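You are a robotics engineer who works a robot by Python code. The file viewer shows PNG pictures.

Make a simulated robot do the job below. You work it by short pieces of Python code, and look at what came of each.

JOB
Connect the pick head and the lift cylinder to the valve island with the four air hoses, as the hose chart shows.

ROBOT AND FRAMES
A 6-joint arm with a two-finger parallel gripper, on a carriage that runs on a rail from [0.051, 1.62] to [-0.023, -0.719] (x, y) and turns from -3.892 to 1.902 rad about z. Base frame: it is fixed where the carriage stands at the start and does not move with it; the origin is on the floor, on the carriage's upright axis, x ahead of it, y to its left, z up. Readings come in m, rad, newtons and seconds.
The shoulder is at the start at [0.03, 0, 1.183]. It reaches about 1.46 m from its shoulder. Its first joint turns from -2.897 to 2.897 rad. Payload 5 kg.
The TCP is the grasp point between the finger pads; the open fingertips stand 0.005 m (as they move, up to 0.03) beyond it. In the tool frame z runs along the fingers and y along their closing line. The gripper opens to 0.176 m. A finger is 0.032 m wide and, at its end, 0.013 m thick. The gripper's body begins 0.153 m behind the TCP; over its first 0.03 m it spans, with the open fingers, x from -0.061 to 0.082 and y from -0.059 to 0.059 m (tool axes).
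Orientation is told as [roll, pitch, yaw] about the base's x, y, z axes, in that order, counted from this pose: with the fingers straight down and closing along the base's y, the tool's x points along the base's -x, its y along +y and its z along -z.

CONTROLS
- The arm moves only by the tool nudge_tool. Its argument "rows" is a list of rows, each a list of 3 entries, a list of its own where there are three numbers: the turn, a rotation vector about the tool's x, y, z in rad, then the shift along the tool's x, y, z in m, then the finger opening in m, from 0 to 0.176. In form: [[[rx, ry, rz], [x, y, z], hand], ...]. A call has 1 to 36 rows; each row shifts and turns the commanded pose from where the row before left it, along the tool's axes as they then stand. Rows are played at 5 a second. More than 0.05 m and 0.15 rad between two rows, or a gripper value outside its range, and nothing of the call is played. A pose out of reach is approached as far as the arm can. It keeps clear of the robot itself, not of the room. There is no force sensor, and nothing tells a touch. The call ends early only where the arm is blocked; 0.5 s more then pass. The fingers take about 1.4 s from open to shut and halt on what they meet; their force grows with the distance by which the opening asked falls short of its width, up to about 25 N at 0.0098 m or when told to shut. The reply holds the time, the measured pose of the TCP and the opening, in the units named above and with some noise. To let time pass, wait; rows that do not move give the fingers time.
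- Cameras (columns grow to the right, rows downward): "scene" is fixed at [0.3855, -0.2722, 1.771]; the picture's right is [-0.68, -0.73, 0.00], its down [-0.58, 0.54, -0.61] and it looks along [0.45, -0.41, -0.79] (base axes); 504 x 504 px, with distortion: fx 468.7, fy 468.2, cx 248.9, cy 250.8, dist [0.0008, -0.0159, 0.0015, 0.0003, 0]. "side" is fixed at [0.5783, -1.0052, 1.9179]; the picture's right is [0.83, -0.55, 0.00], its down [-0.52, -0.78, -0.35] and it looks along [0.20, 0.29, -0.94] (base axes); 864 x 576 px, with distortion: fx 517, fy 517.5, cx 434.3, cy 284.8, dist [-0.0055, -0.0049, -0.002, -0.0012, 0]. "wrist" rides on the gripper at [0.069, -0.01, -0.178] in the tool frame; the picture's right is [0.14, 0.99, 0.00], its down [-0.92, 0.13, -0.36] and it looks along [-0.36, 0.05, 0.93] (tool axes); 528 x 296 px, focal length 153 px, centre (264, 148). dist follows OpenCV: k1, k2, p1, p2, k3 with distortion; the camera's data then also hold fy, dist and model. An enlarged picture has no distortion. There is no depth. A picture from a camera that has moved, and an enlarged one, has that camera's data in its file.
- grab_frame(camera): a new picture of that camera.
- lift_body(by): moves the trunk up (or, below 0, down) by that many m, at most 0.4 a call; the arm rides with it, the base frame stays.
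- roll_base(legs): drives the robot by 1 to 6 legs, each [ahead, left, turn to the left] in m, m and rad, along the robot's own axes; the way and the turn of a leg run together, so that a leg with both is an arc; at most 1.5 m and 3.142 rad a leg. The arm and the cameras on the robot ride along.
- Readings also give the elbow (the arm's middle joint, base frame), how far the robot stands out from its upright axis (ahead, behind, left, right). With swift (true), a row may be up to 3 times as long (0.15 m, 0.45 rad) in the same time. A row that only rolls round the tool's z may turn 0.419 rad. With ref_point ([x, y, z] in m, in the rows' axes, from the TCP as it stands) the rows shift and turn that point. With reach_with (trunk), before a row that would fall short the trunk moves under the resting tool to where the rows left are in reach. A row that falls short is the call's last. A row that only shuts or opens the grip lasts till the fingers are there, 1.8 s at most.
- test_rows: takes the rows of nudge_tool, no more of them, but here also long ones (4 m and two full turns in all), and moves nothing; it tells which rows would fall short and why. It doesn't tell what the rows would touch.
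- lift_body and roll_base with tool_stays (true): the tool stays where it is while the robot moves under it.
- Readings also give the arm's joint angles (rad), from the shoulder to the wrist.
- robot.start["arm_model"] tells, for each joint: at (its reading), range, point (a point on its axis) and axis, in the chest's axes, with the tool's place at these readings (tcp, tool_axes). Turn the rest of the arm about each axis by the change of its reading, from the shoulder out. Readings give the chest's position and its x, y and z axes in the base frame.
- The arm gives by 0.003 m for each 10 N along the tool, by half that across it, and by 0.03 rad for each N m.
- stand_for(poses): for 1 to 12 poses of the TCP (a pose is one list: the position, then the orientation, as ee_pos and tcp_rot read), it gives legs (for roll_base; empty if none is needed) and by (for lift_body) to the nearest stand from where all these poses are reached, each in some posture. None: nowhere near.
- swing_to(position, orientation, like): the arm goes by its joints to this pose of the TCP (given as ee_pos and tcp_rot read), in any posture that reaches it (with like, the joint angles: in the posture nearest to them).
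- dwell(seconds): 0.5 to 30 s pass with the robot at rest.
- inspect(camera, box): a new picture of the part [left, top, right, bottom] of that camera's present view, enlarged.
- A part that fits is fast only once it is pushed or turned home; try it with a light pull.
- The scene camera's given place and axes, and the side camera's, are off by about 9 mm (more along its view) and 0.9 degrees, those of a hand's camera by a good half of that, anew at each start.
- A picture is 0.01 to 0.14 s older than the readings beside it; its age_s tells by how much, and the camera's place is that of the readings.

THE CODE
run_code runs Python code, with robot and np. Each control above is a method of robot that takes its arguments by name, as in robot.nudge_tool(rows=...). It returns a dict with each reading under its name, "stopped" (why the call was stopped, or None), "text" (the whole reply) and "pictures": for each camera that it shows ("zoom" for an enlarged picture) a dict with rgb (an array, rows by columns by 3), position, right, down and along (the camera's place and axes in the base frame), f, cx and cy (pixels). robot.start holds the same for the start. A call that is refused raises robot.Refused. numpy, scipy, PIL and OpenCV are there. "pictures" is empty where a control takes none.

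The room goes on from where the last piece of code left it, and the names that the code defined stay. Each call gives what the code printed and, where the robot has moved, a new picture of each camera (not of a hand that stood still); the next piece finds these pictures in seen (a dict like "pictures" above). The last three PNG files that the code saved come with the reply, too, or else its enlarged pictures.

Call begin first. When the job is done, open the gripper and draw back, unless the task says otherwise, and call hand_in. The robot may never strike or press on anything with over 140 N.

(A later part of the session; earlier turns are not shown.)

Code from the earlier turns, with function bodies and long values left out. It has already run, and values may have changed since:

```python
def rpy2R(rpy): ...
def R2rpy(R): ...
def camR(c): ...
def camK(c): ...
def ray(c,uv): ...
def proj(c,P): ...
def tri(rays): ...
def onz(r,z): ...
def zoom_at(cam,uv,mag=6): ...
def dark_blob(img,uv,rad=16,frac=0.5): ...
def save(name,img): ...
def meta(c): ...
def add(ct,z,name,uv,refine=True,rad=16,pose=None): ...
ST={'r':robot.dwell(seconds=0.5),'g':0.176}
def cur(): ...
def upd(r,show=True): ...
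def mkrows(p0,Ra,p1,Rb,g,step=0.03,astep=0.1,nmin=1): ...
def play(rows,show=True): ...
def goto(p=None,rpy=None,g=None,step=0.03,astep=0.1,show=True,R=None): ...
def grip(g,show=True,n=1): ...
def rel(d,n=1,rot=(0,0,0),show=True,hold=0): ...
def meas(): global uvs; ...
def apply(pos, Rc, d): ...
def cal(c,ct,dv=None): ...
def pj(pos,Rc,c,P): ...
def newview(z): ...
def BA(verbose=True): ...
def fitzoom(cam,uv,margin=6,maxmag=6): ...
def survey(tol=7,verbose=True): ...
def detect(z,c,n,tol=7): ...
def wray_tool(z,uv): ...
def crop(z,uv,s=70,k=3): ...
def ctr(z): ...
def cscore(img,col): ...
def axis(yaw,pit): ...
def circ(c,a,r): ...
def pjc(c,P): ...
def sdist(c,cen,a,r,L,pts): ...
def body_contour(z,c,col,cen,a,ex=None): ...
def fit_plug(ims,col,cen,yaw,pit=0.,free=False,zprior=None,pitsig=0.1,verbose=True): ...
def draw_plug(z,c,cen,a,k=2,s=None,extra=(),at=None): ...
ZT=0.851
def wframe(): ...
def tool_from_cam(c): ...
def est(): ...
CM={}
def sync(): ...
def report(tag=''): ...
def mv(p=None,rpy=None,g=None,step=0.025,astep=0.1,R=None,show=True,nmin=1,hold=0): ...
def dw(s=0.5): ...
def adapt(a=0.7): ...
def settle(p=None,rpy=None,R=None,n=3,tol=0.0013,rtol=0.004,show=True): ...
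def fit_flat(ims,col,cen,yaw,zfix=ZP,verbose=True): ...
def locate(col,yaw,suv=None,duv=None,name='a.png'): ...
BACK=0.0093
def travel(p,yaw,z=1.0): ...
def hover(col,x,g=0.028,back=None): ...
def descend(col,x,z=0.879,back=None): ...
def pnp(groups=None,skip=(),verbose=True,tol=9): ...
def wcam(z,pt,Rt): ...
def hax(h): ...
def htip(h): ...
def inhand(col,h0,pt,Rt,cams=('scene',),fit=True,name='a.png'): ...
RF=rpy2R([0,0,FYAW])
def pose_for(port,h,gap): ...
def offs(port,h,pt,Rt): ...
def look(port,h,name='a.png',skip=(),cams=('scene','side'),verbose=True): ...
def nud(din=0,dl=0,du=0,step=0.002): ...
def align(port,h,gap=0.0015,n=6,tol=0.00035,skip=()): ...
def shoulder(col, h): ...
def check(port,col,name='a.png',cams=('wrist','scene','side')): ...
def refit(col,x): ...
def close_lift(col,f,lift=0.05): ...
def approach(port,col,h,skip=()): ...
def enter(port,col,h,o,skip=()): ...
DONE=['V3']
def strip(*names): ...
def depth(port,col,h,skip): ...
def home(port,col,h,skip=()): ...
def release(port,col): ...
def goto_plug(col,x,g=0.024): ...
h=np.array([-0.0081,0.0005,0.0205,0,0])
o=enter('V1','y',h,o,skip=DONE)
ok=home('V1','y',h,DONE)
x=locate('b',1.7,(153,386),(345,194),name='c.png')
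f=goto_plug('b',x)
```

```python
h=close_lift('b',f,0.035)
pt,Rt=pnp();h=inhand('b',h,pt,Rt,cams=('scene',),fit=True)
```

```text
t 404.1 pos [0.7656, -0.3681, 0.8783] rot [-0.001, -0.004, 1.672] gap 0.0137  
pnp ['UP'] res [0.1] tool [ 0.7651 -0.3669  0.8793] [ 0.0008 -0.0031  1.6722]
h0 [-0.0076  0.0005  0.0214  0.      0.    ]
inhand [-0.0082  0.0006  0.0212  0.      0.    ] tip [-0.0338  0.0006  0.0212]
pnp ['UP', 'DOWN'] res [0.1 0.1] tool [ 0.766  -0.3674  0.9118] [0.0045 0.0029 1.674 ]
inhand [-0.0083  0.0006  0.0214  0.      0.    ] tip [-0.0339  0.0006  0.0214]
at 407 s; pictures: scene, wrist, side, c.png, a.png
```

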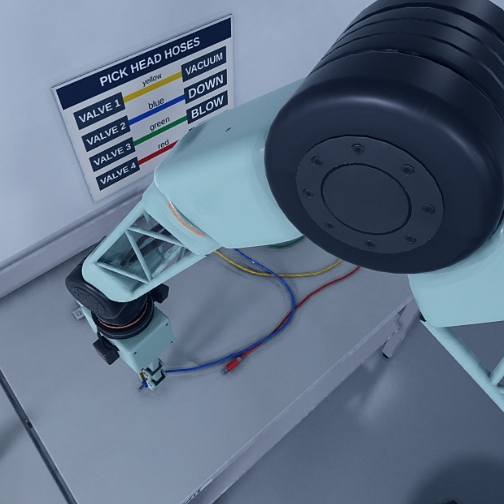

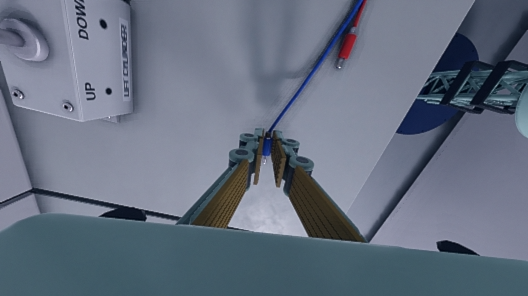

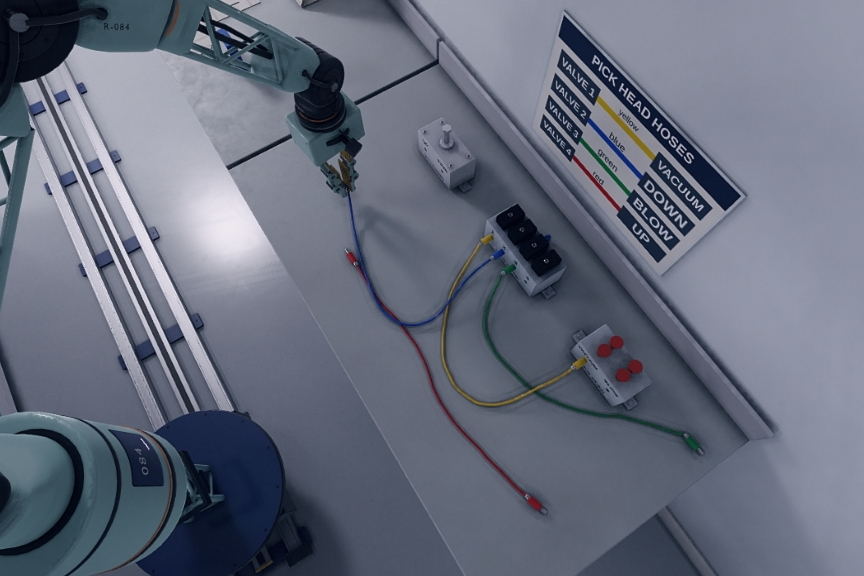

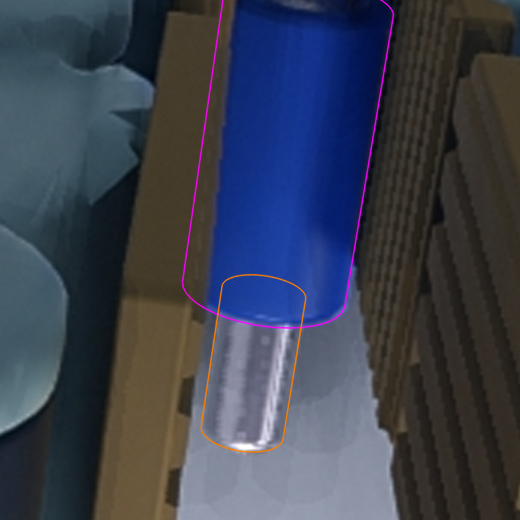

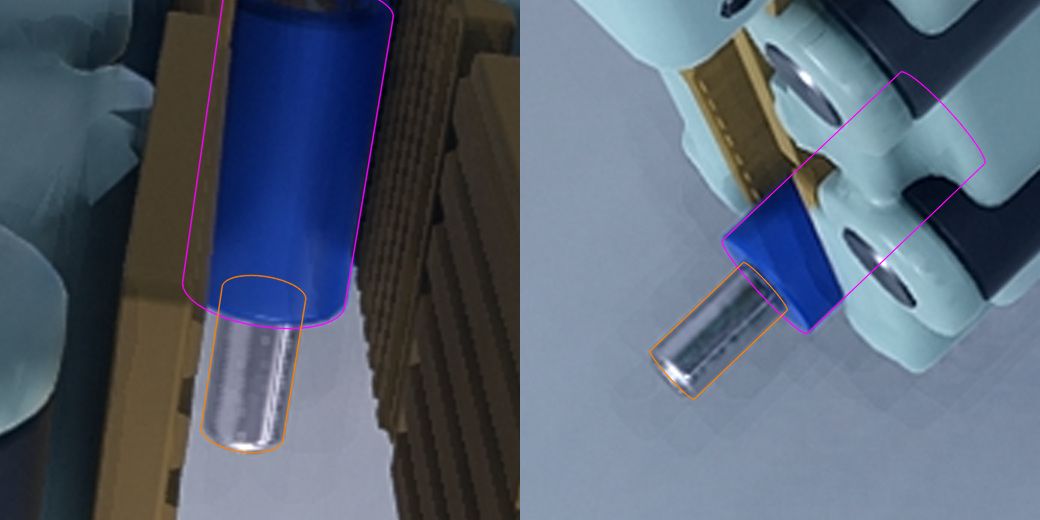

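```python
mv([0.84,-0.40,0.92],[0,0,0.8],step=0.01,astep=0.06,show=False)
mv(pose_for('DOWN',h,0.045)+[0,0,0.01],R=RF,step=0.01,astep=0.06);dw();adapt(0.9)
o=approach('DOWN','b',h,skip=DONE)
o=enter('DOWN','b',h,o,skip=DONE)
strip('a.png','b.png','c.png')
```

```text
t 413.2 p [ 0.8945 -0.4531  0.9211] rpy [ 0.0009  0.007  -0.0307] err mm [-0.2607  0.8484 -0.6064] rot [ 0.0011  0.007  -0.0004] gap 0.0141
settled(2) t 417.8 p [ 0.9266 -0.4543  0.9119] rpy [ 0.0014 -0.0035 -0.0272] err mm [-1.1259  0.6325  0.2548] rot [ 0.0013 -0.0035  0.0031] gap 0.0141
pnp ['cBR', 'V4', 's1', 's2'] res [0.5 0.3 0.2 0.7] tool [ 0.927  -0.4551  0.9115] [ 0.0002 -0.0031 -0.0277]
tip rel. port mm (in,left,up) [-12.6784  -0.0876  -0.0525] rot [ 0.0001 -0.0031  0.0026] cmd [-12.  -0.   0.] gap 0.0141
slip 0.00035
tip rel. port mm (in,left,up) [-2.4322  0.3013  0.2862] rot [ 0.0018 -0.0029  0.0017] cmd [-3.3216  0.0701  0.042 ] gap 0.0141
tip rel. port mm (in,left,up) [-2.4323  0.3014  0.2863] rot [ 0.0018 -0.0029  0.0017] cmd [-3.3216  0.0701  0.042 ] gap 0.0141
tip rel. port mm (in,left,up) [0.0676 0.2778 0.4713] rot [ 0.0024 -0.004   0.003 ] cmd [0.1107 0.0701 0.042 ] gap 0.0136
tip rel. port mm (in,left,up) [ 2.6293 -0.0374 -0.2094] rot [ 0.0027 -0.0033  0.0037] cmd [3.1107 0.0701 0.042 ] gap 0.0136
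slip 0.00035
at 422 s; pictures: scene, wrist, side, strip.png
```

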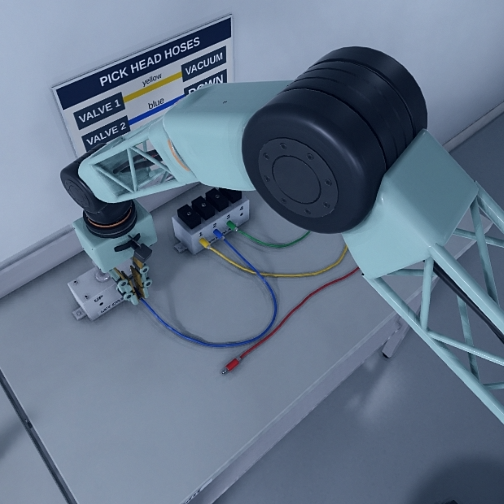

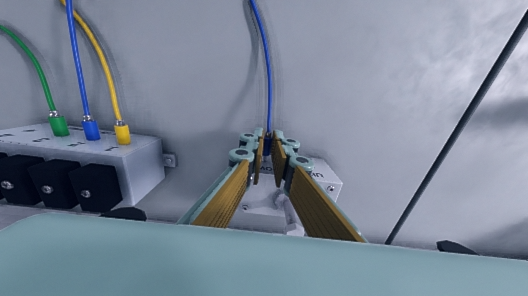

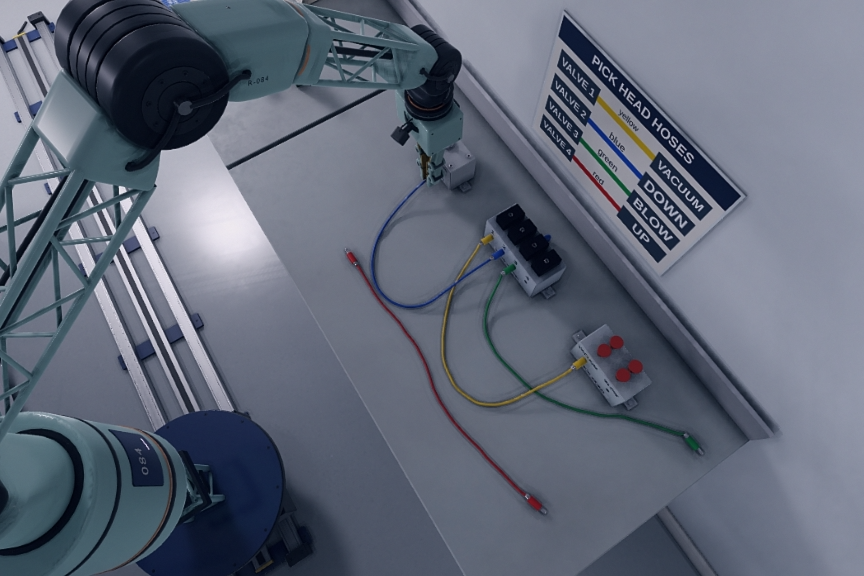

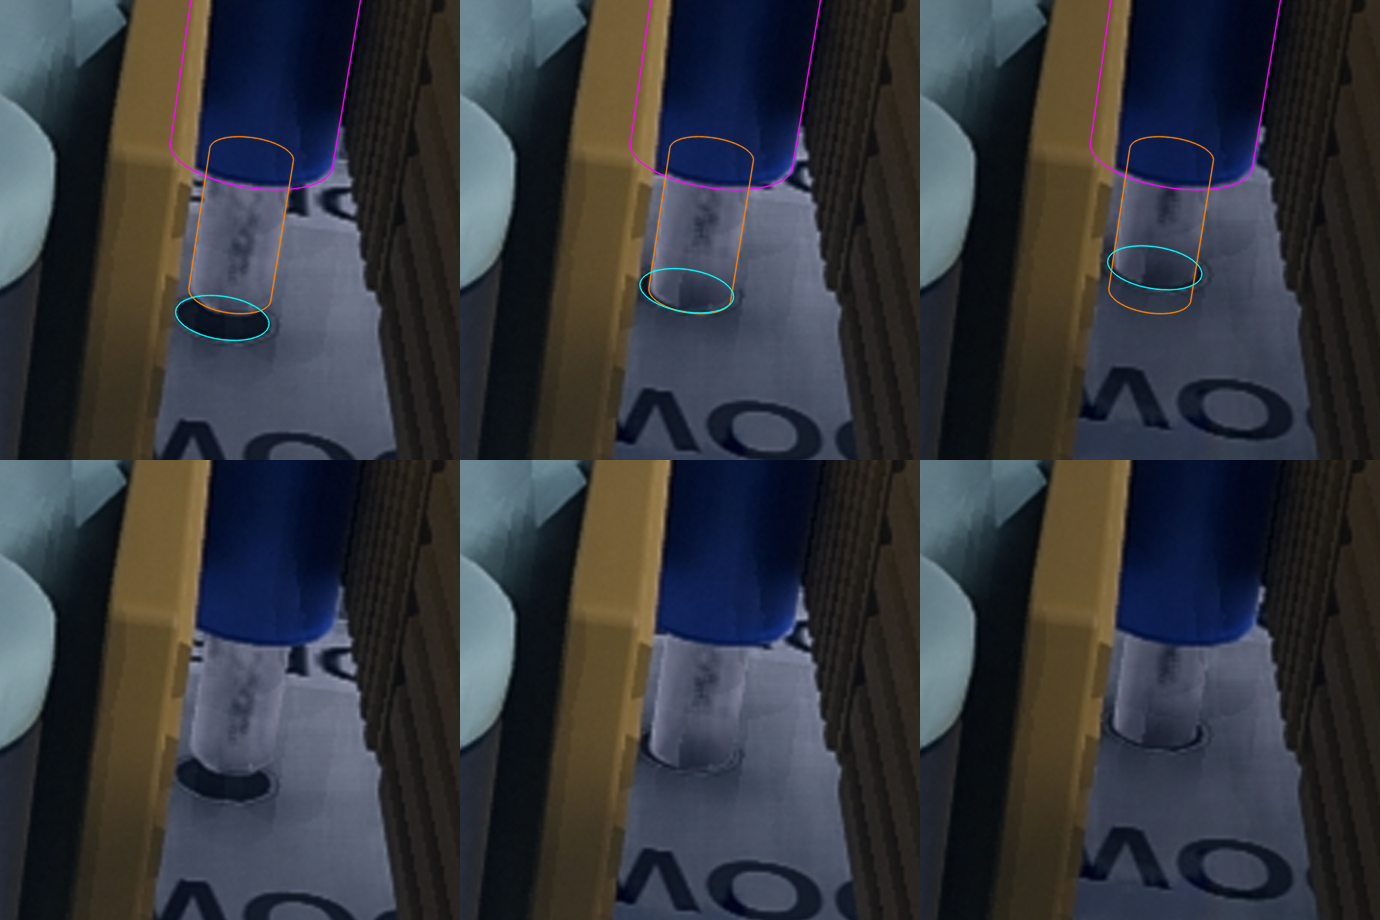

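```python
ok=home('DOWN','b',h,DONE);print(ok)
if ok: release('DOWN','b')
```

```text
tip rel. port mm (in,left,up) [ 2.6006 -0.0481 -0.205 ] rot [ 0.0027 -0.0033  0.0038] cmd [3.1107 0.0701 0.042 ] gap 0.0136
    depth 2.40 slip 0.20 lag 0.51
tip rel. port mm (in,left,up) [ 7.5928 -0.0306 -0.0685] rot [0.0022 0.0018 0.0022] cmd [9.1107 0.0701 0.042 ] gap 0.0136
    depth 7.49 slip 0.10 lag 1.52
tip rel. port mm (in,left,up) [ 9.3031  0.0031 -0.2093] rot [0.0014 0.0059 0.0023] cmd [11.6107  0.0701  0.042 ] gap 0.0136
    depth 9.10 slip 0.20 lag 2.31
tip rel. port mm (in,left,up) [12.6995  0.0687 -0.2907] rot [0.0034 0.0037 0.0037] cmd [14.1107  0.0701  0.042 ] gap 0.0136
    depth 12.50 slip 0.20 lag 1.41
tip rel. port mm (in,left,up) [13.9062 -0.1553 -0.5039] rot [0.0022 0.0053 0.0029] cmd [16.6107  0.0701  0.042 ] gap 0.0136
    depth 13.71 slip 0.20 lag 2.70
tip rel. port mm (in,left,up) [13.802  -0.2112 -0.2647] rot [0.0036 0.0076 0.0034] cmd [18.4107  0.0701  0.042 ] gap 0.0136
    depth 13.60 slip 0.20 lag 4.61
tip rel. port mm (in,left,up) [13.8598 -0.183  -0.2742] rot [ 0.004  -0.0042  0.0039] cmd [11.3121  0.0701  0.042 ] gap 0.0136
    depth 13.66 slip 0.20 lag -2.55
pull test held
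tip rel. port mm (in,left,up) [13.8262 -0.1544 -0.253 ] rot [0.0022 0.0076 0.0019] cmd [17.8121  0.0701  0.042 ] gap 0.0136
    depth 13.63 slip 0.20 lag 3.99
tip rel. port mm (in,left,up) [13.9753 -0.0638 -0.4524] rot [0.002  0.0001 0.0027] cmd [14.3364  0.0701  0.042 ] gap 0.0136
    depth 13.78 slip 0.20 lag 0.36
True
t 433.0 pos [0.9534, -0.4557, 0.9117] rot [0.001, 0.001, -0.027] gap 0.0223
at 438 s; pictures: scene, wrist, side, a.png
```

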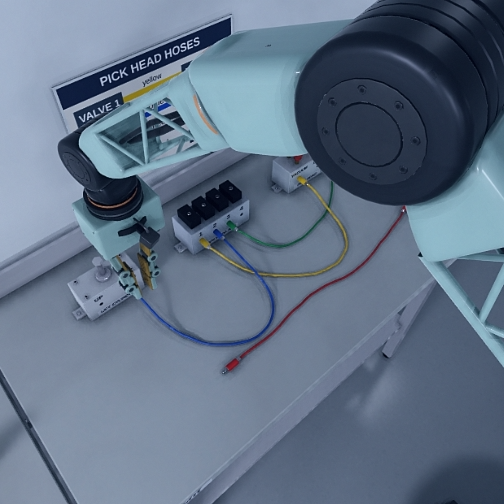

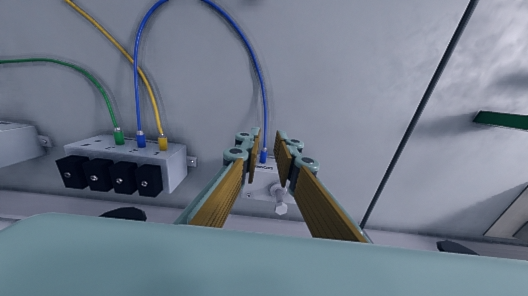

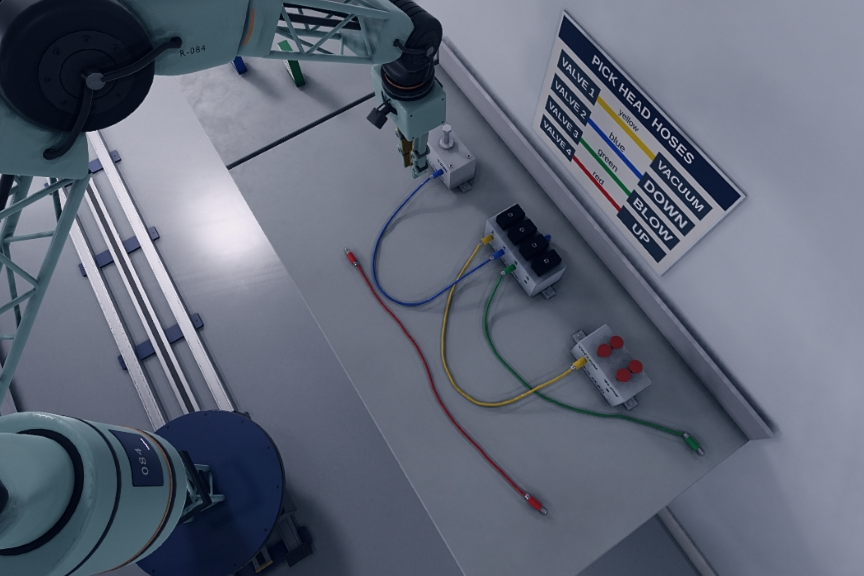

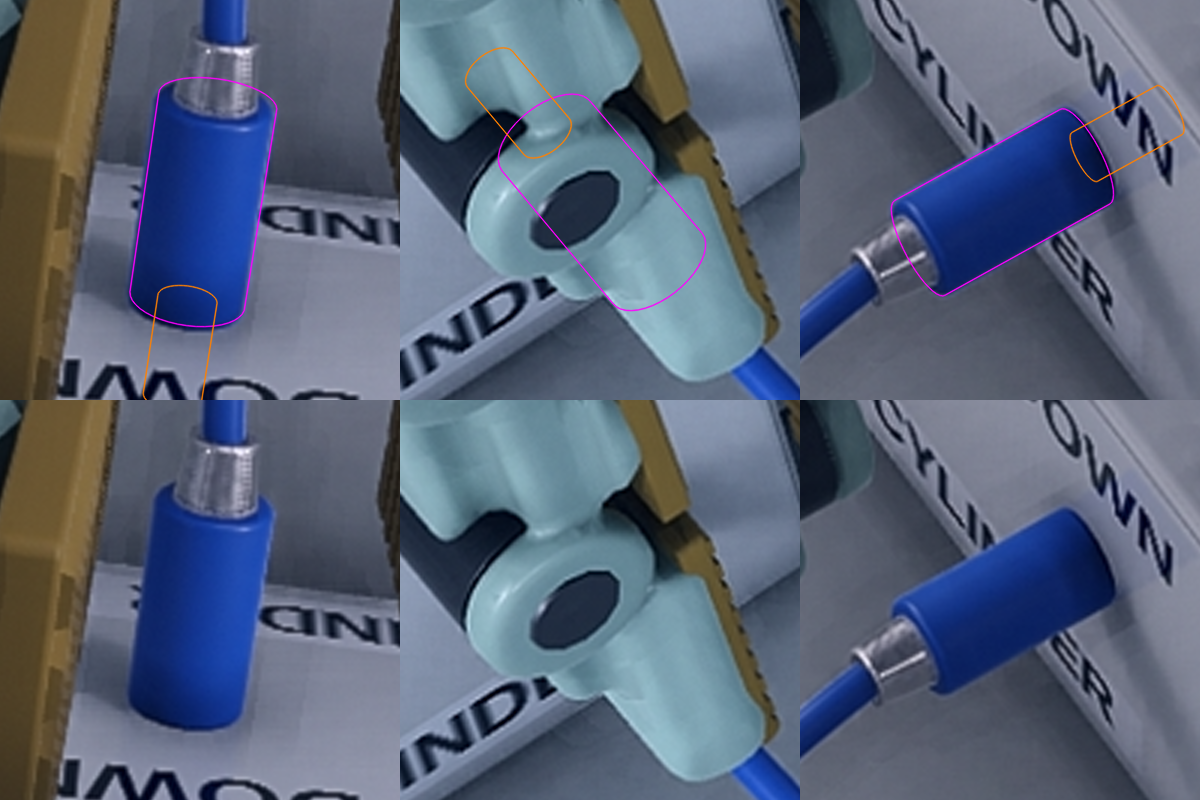

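```python
x=locate('g',-1.55,None,(694,442),name='c.png')
zd=zoom_at('side',(650,420),5);c=cal(zd,'side')
s=cscore(zd['rgb'],'g');m=s>0.4*np.percentile(s,99.5)
for u in range(60,640,50):
    v=np.nonzero(m[:,u])[0]
    if len(v): print(u,v.mean(),onz(ray(c,(u,v.mean())),ZT+0.003))
t=x[:3]-axis(x[3],0)*BACK
print(robot.stand_for(poses=[[t[0],t[1],0.8785,0,0,x[3]]])['text'])
save('a.png',zd['rgb'])
```

```text
g [ 1.037  -1.231   0.8577 -1.5344  0.    ] med 0.22
60 232.5 [ 0.8896 -1.0498  0.854 ]
110 244.5 [ 0.9034 -1.0651  0.854 ]
160 256.0 [ 0.9173 -1.0802  0.854 ]
210 264.0 [ 0.932  -1.0942  0.854 ]
260 265.0 [ 0.9486 -1.106   0.854 ]
310 275.0 [ 0.9628 -1.1206  0.854 ]
360 289.0 [ 0.9758 -1.1363  0.854 ]
410 302.0 [ 0.9891 -1.1516  0.854 ]
460 316.5 [ 1.0019 -1.1673  0.854 ]
510 334.5 [ 1.0137 -1.184   0.854 ]
560 350.5 [ 1.0259 -1.2     0.854 ]
610 385.5 [ 1.033  -1.2212  0.854 ]
legs: None
by: None
at 438 s; pictures: scene, wrist, side, c.png, a.png
```

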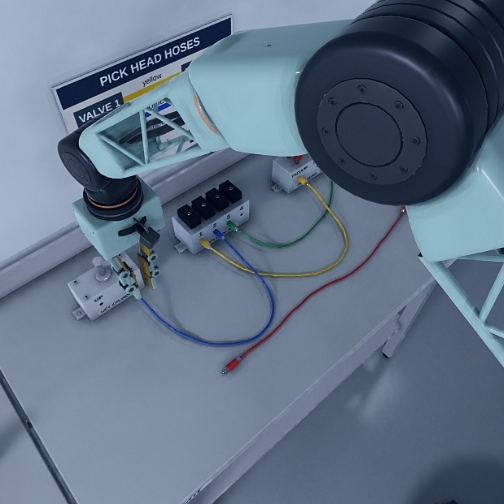

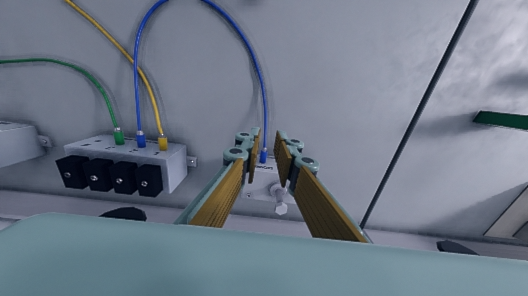

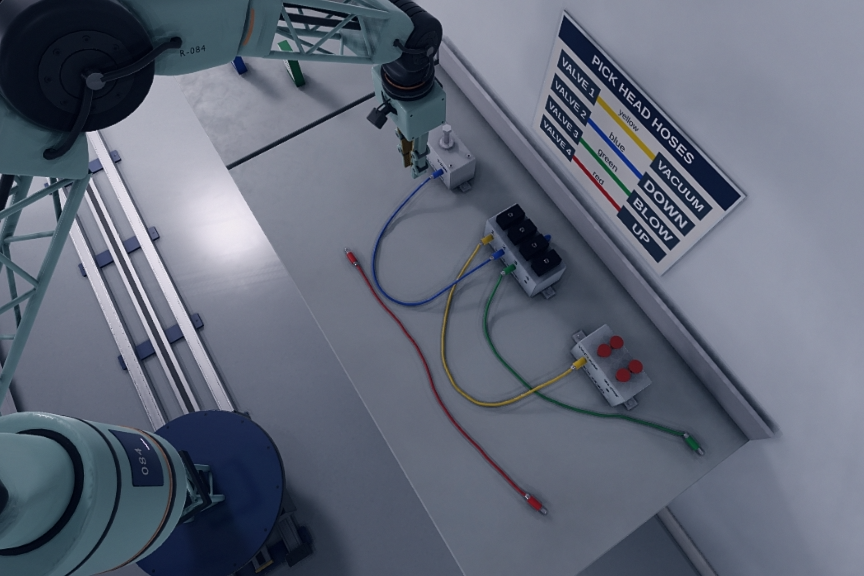

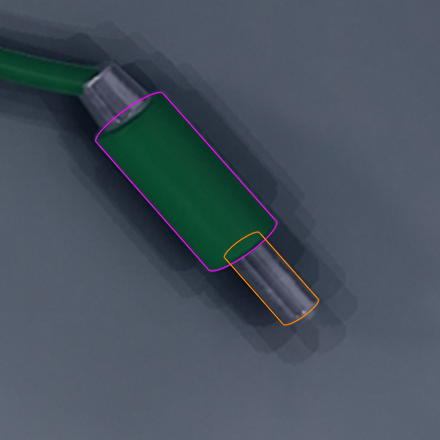

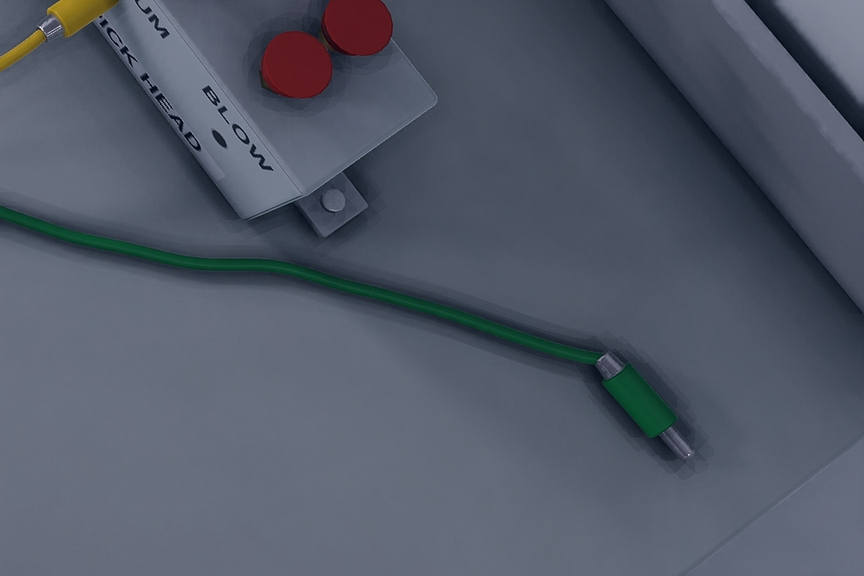

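```python
mv([0.80,-0.70,1.02],[0,0,-0.3],step=0.03,show=False)
upd(robot.roll_base(legs=[[-0.002,-0.07,0.0]]));print(ST['r']['robot x, y, heading'],ST['r']['chest position']);dw();sync()
A=np.array([0.987,-1.149]);ya=np.arctan2(-1.1673+1.1363,1.0019-0.9758);print(ya)
ST['g']=0.02
mv([0.86,-1.0,1.02],[0,0,-0.6],step=0.03,show=False);dw();adapt(0.9)
print(robot.test_rows(rows=mkrows(CM['p'],CM['R'],np.array([*A,1.0]),rpy2R([0,0,ya]),0.02))['text'])
mv([0.93,-1.15,1.01],[0,0,ya],step=0.02,show=False);dw();adapt(0.9)
mv([*A,0.99],step=0.015,show=False);dw();adapt(0.9)
settle([*A,0.93],[0,0,ya]);print(ST['r']['joint angles'])
zw=zoom_at('wrist',(268,138),3)
```

```text
t 441.7 pos [0.7966, -0.7728, 1.0193] rot [0.001, -0.002, -0.305] gap 0.0223  
[-0.0204, -0.7031, -0.004] [-0.0212, -0.7019, 1.1836]
-0.8710028014027635
every row is in reach
settled(2) t 453.5 p [ 0.9859 -1.1491  0.9299] rpy [ 0.0069 -0.     -0.8695] err mm [-1.0869 -0.1111 -0.1197] rot [ 0.0044 -0.0053  0.0016] gap 0.0195
[0.428, 1.183, 0.0, 0.75, 0.007, 1.206, 0.436]
at 453 s; pictures: scene, wrist, side, 1384_zoom.png
```

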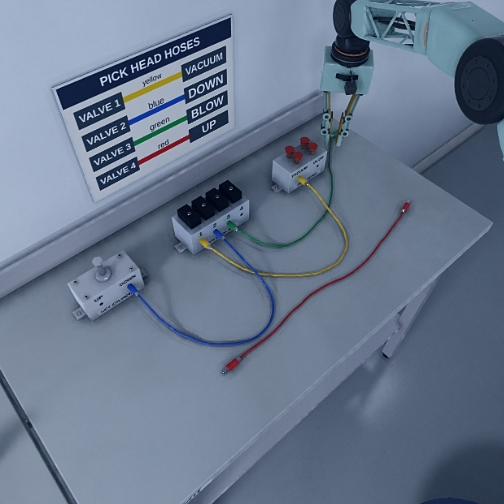

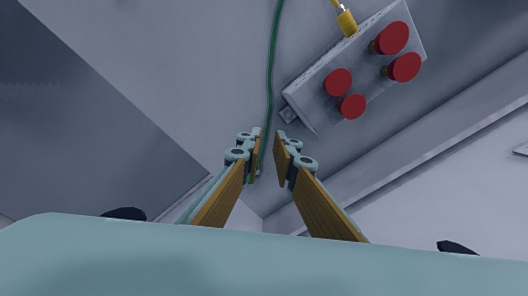

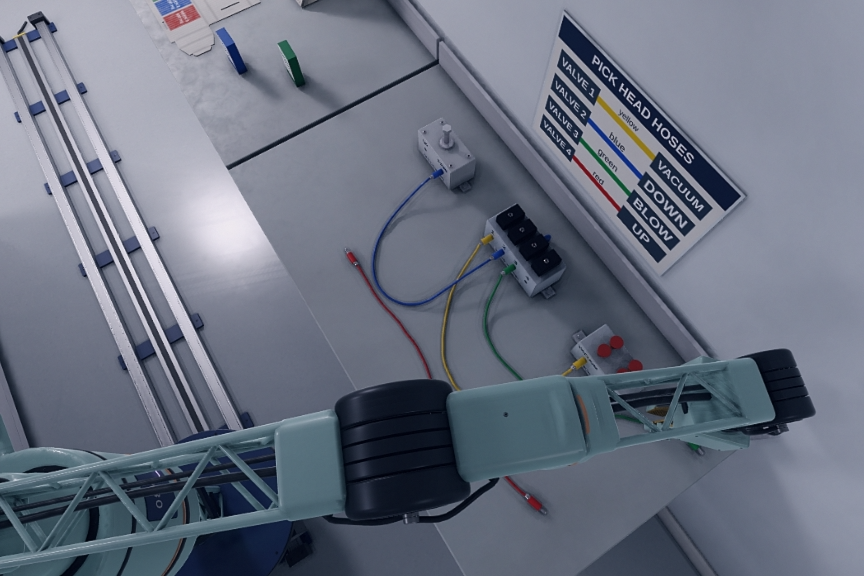

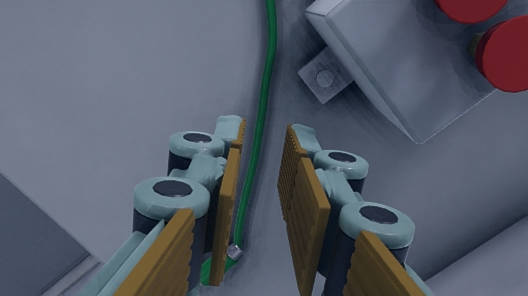

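```python
ST['g']=0.015
settle([*A,0.892],n=2)
mv([*A,0.8775],step=0.004,show=False);dw();report()
grip(0.003,n=3);dw()
zw0=zoom_at('wrist',(268,150),3)
mv([*A,0.885],step=0.004,show=False)
mv([0.90,-1.14,0.885],step=0.008,show=False)
mv([0.85,-1.11,0.885],step=0.008);dw()
zw=zoom_at('wrist',(268,150),3)
```

```text
settled(1) t 456.1 p [ 0.9871 -1.1483  0.8912] rpy [-0.0036  0.0069 -0.8681] err mm [ 0.0867  0.6917 -0.7555] rot [0.0029 0.0072 0.0029] gap 0.0144
 t 457.5 p [ 0.9862 -1.1489  0.8779] rpy [-0.0039  0.0064 -0.8689] err mm [-0.7747  0.0724  0.3591] rot [0.0024 0.0071 0.0021] gap 0.0144
t 459.0 pos [0.9867, -1.1492, 0.8779] rot [0.001, 0.008, -0.87] gap 0.0041  
t: 467.5
ee_pos: [0.8499, -1.1096, 0.8818]
tcp_rot: [-0.001, 0.009, -0.871]
finger_gap: 0.003
joint angles: [0.449, 0.983, 0.0, 1.347, 0.005, 0.819, 0.414]
elbow: [0.5161, -0.9512, 1.505]
joints allow a turn about the tool's z of: [2.443, -3.316]
trunk travel left (down, up): [-0.15, 0.2]
robot x, y, heading: [-0.0203, -0.7035, -0.004]
stands out: [0.945, 0.247, 2.555, 0.475]
chest position: [-0.0212, -0.7024, 1.1835]
chest axes: [[1.0, -0.004, -0.0001], [0.004, 1.0, 0.0001], [0.0001, -0.0001, 1.0]]
stopped in row 8: the arm was blocked; the commanded pose is now the measured one
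!! t: 467.5
ee_pos: [0.8499, -1.1096, 0.8818]
tcp_rot: [-0.001, 0.009, -0.871]
finger_gap: 0.003
joint angles: [0.449, 0.983, 0.0, 1.347, 0.005, 0.819, 0.414]
elbow: [0.5161, -0.9512, 1.505]
joints allow a turn about the tool's z of: [2.443, -3.316]
trunk travel left (down, up): [-0.15, 0.2]
robot x, y, heading: [-0.0203, -0.7035, -0.004]
stands out: [0.945, 0.247, 2.555, 0.475]
chest position: [-0.0212, -0.7024, 1.1835]
chest axes: [[1.0, -0.004, -0.0001], [0.004, 1.0, 0.0001], [0.0001, -0.0001, 1.0]]
stopped in row 8: the arm was blocked; the commanded pose is now the measured one
 t 467.5 p [ 0.8502 -1.1093  0.882 ] rpy [ 0.0026  0.0068 -0.8705] err mm [ 0.0761  0.46   -0.1268] rot [-0.0017 -0.0013  0.0025] gap 0.003
at 470 s; pictures: scene, wrist, side, 1399_zoom.png, 1406_zoom.png
```

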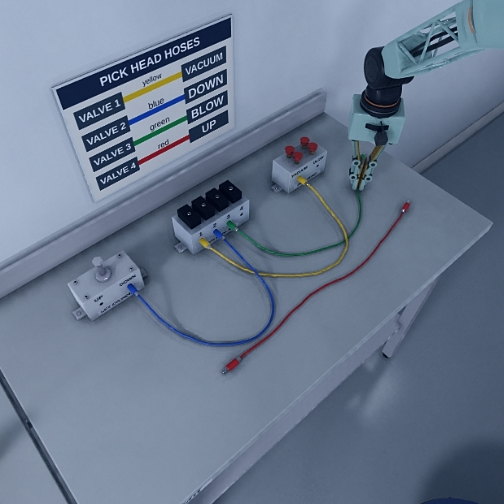

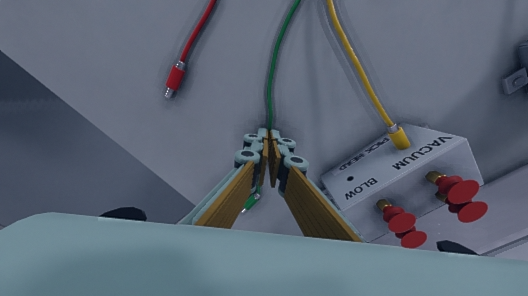

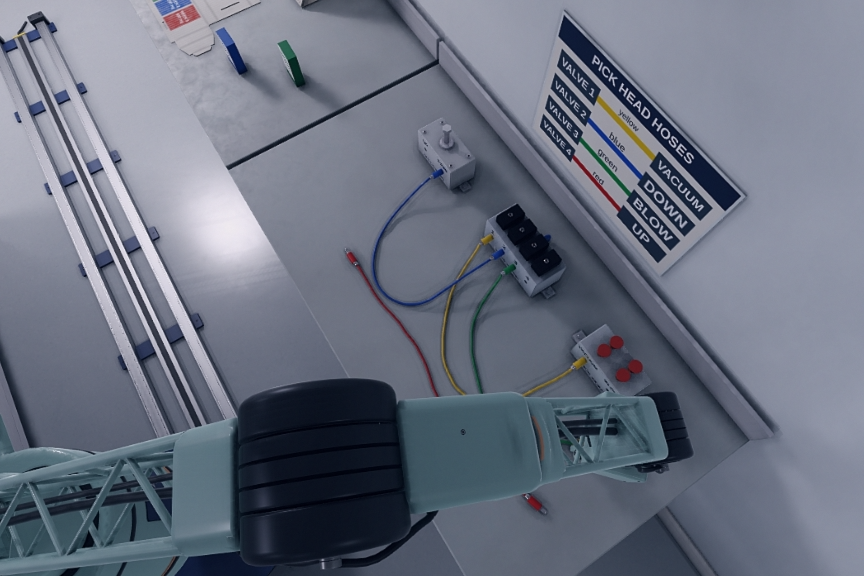

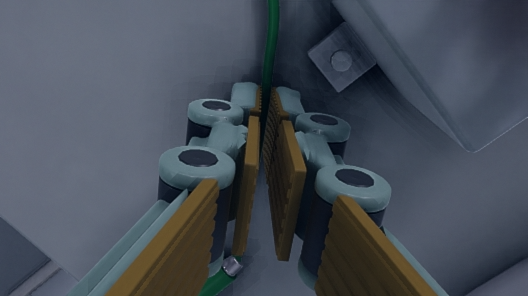

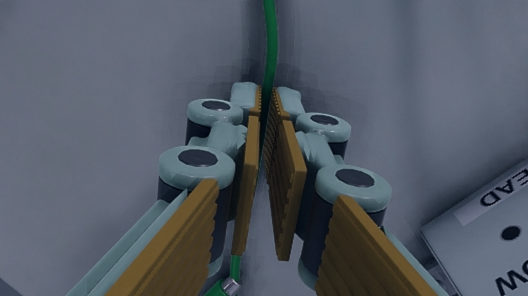

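```python
grip(0.02,n=2);dw();report()
mv(CM['p']+[0,0,0.02],step=0.005);dw();report()
mv(CM['p']+[0,0,0.06],step=0.01);dw();report()
```

```text
t 474.9 pos [0.8498, -1.1088, 0.8826] rot [0.001, 0.007, -0.868] gap 0.0204  
 t 475.4 p [ 0.8502 -1.1093  0.8824] rpy [ 0.0024  0.0046 -0.8694] err mm [0.1623 0.5256 0.2967] rot [-0.0035 -0.0026  0.0036] gap 0.0204
 t 476.8 p [ 0.8503 -1.11    0.9017] rpy [ 0.0012  0.0047 -0.8708] err mm [ 0.1911 -0.2239 -0.4627] rot [-0.0042 -0.0016  0.0021] gap 0.0204
 t 477.9 p [ 0.8501 -1.1099  0.9015] rpy [ 0.001   0.005  -0.8708] err mm [ 0.0138 -0.1634 -0.6232] rot [-0.0041 -0.0013  0.0021] gap 0.0204
 t 479.7 p [ 0.8499 -1.1098  0.9637] rpy [ 0.0026  0.0041 -0.8715] err mm [-0.1454 -0.0519  1.5143] rot [-0.0038 -0.003   0.0015] gap 0.0204
 t 480.2 p [ 0.85   -1.11    0.9632] rpy [ 0.002   0.0056 -0.8714] err mm [-0.0681 -0.1861  1.0122] rot [-0.0031 -0.0016  0.0016] gap 0.0204
at 480 s; pictures: scene, wrist, side
```

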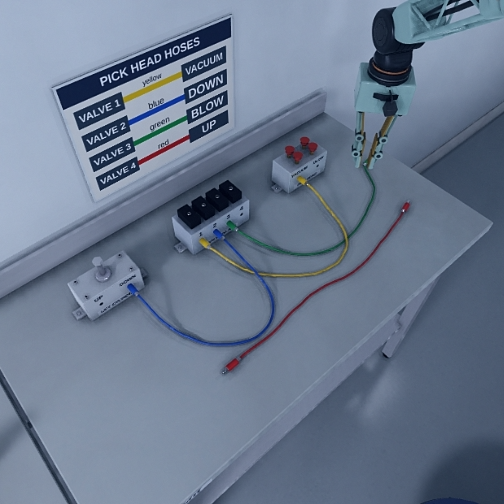

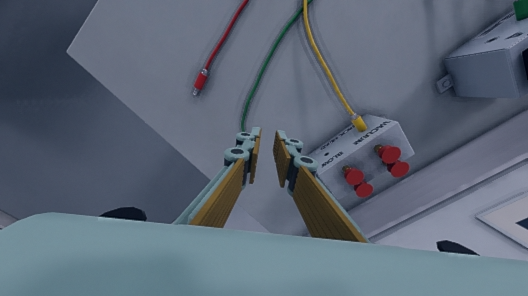

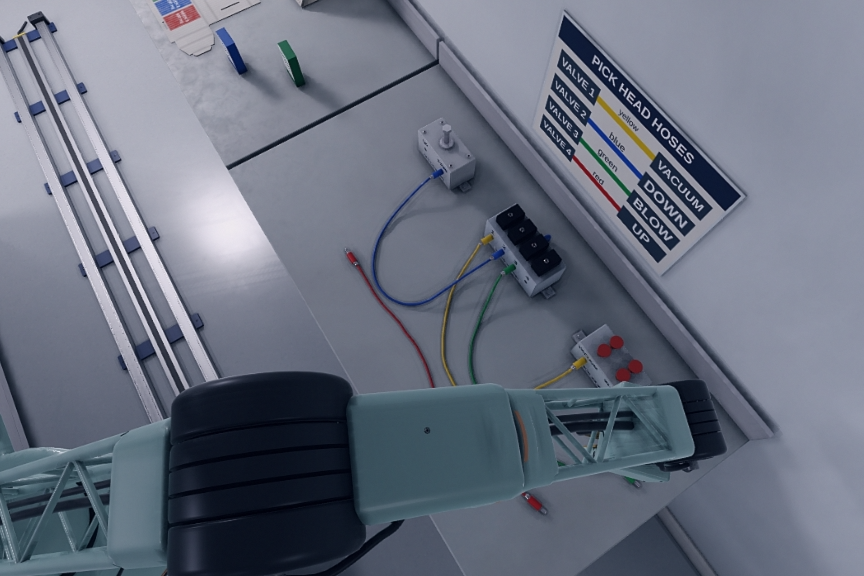

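```python
mv([0.80,-0.80,1.02],[0,0,-0.87],step=0.03);dw();adapt(0.9)
```

```text
t 482.9 p [ 0.7987 -0.8007  1.0206] rpy [-0.004  -0.013  -0.8715] err mm [-1.3314 -0.7145  0.5819] rot [-0.0125 -0.0053 -0.0015] gap 0.0204
at 483 s; pictures: scene, wrist, side
```

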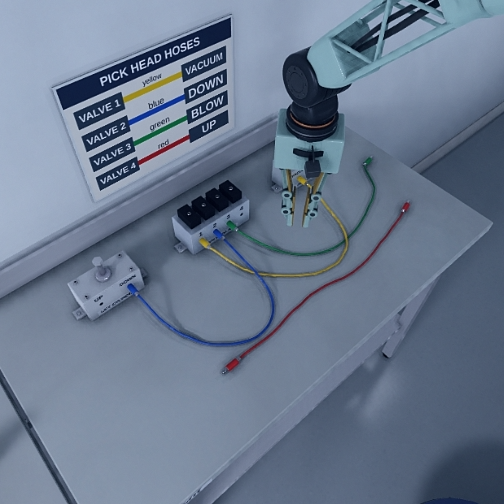

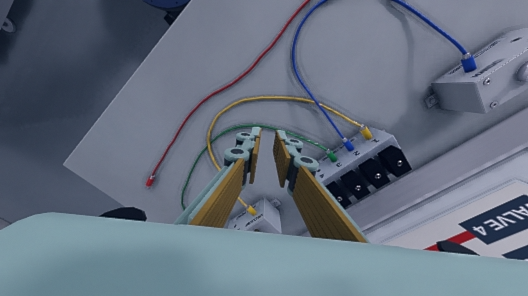

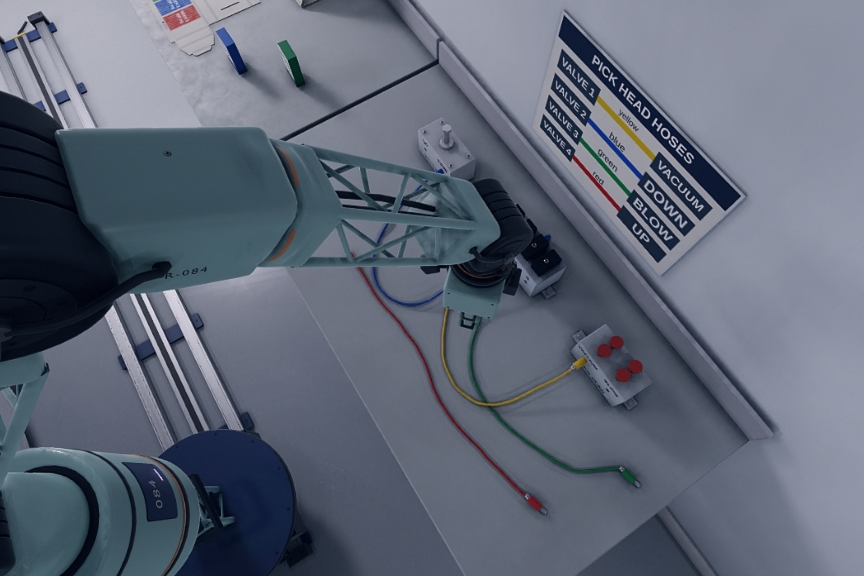

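```python
x=locate('g',-1.45,(367,162),(628,475),name='c.png')
f=goto_plug('g',x)
```

```text
g [ 0.8925 -1.2055  0.8571 -1.4084  0.    ] med 0.19
settled(2) t 491.3 p [ 0.8919 -1.1958  0.9168] rpy [-0.0042  0.0022 -1.4055] err mm [0.8732 0.5182 1.7503] rot [0.0015 0.0045 0.003 ] gap 0.0245
g [ 0.8922 -1.2045  0.8577 -1.4113  0.    ] med 0.13
agree 0.0011227930086634035 0.0028741078188159186
settled(1) t 493.6 p [ 0.8927 -1.1951  0.8927] rpy [ 0.0019 -0.0032 -1.4117] err mm [1.8926 0.6795 0.6661] rot [-0.0029 -0.0024 -0.0019] gap 0.0245
 t 495.0 p [ 0.891  -1.1955  0.8789] rpy [ 0.0017 -0.004  -1.4125] err mm [0.1555 0.355  0.39  ] rot [-0.0036 -0.0023 -0.0026] gap 0.0245
g [ 0.8914 -1.2046  0.8577 -1.4134  0.    ] med 0.31
plug in tool [-0.0093 -0.001   0.021 ] dyaw -0.0009129130500427074
at 495 s; pictures: scene, wrist, side, c.png, a.png, b.png
```

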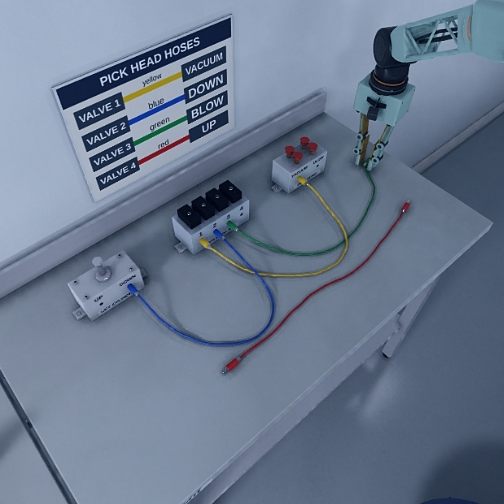

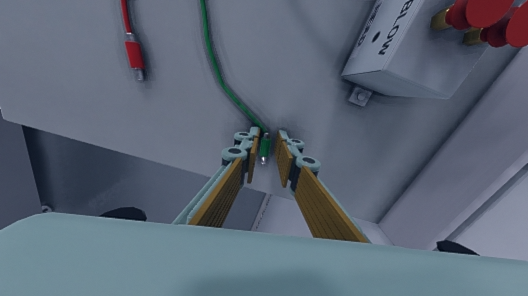

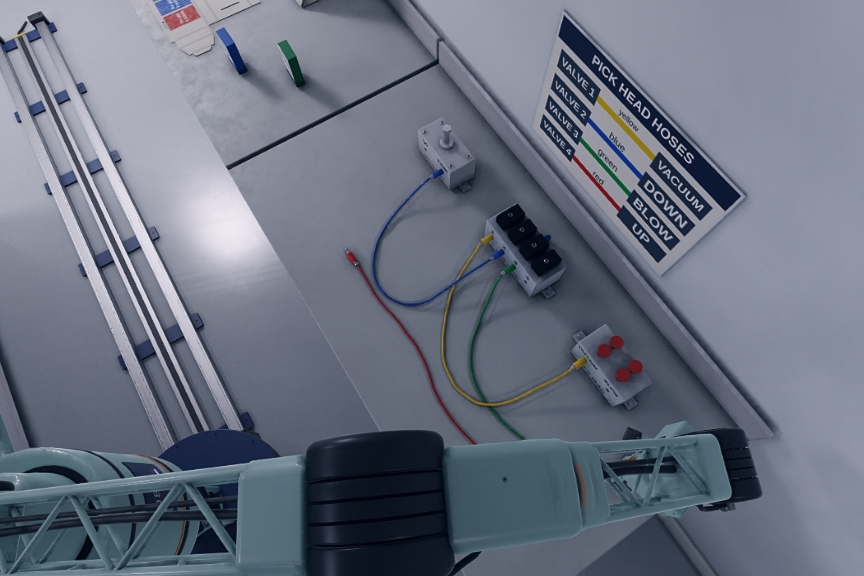

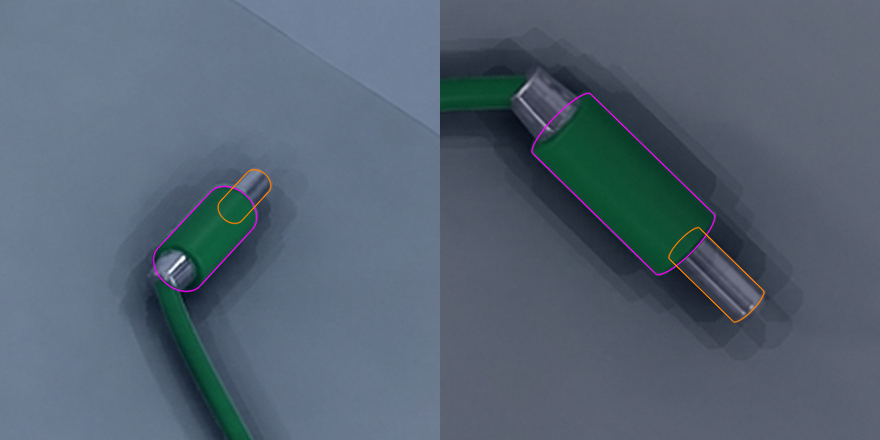

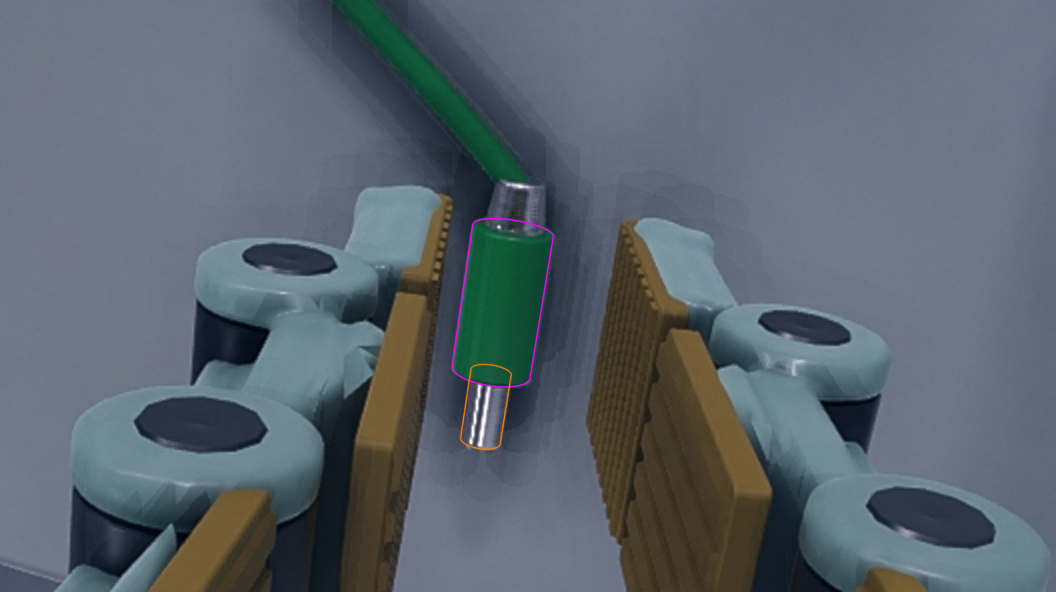

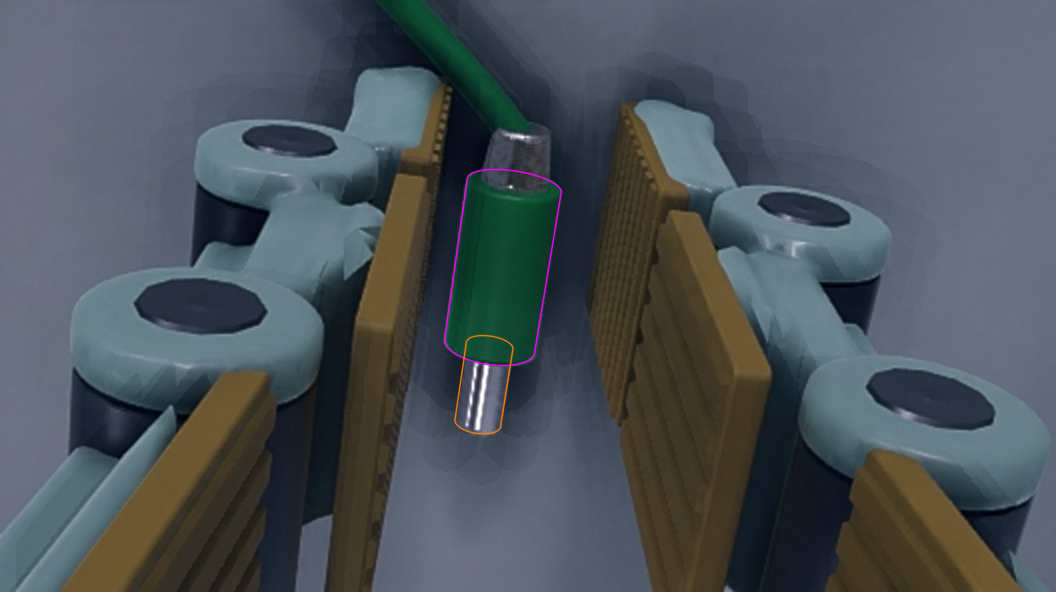

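```python
h=close_lift('g',f,0.035)
mv([0.885,-1.18,0.92],[0,0,-1.07],step=0.01,astep=0.06);dw()
pt,Rt=pnp(skip=DONE);h2=inhand('g',h,pt,Rt,cams=('scene',),fit=False)
```

```text
t 495.8 pos [0.8911, -1.1957, 0.879] rot [0.002, -0.003, -1.412] gap 0.0141  
pnp ['BLOW'] res [0.] tool [ 0.8917 -1.1953  0.8791] [ 0.002  -0.004  -1.4124]
h0 [-0.0096  0.0005  0.022   0.      0.    ]
inhand [-0.0097  0.0005  0.022   0.      0.    ] tip [-0.0353  0.0005  0.022 ]
 t 499.8 p [ 0.8864 -1.1807  0.9205] rpy [ 0.0005 -0.0032 -1.0783] err mm [ 1.4243 -0.6767  0.5083] rot [-0.0026 -0.0019 -0.0083] gap 0.0141
pnp ['BLOW'] res [0.1] tool [ 0.8858 -1.1809  0.9203] [ 0.0016 -0.0025 -1.0722]
inhand [-0.0097  0.0005  0.022   0.      0.    ] tip [-0.0353  0.0005  0.022 ]
at 500 s; pictures: scene, wrist, side, c.png, a.png
```

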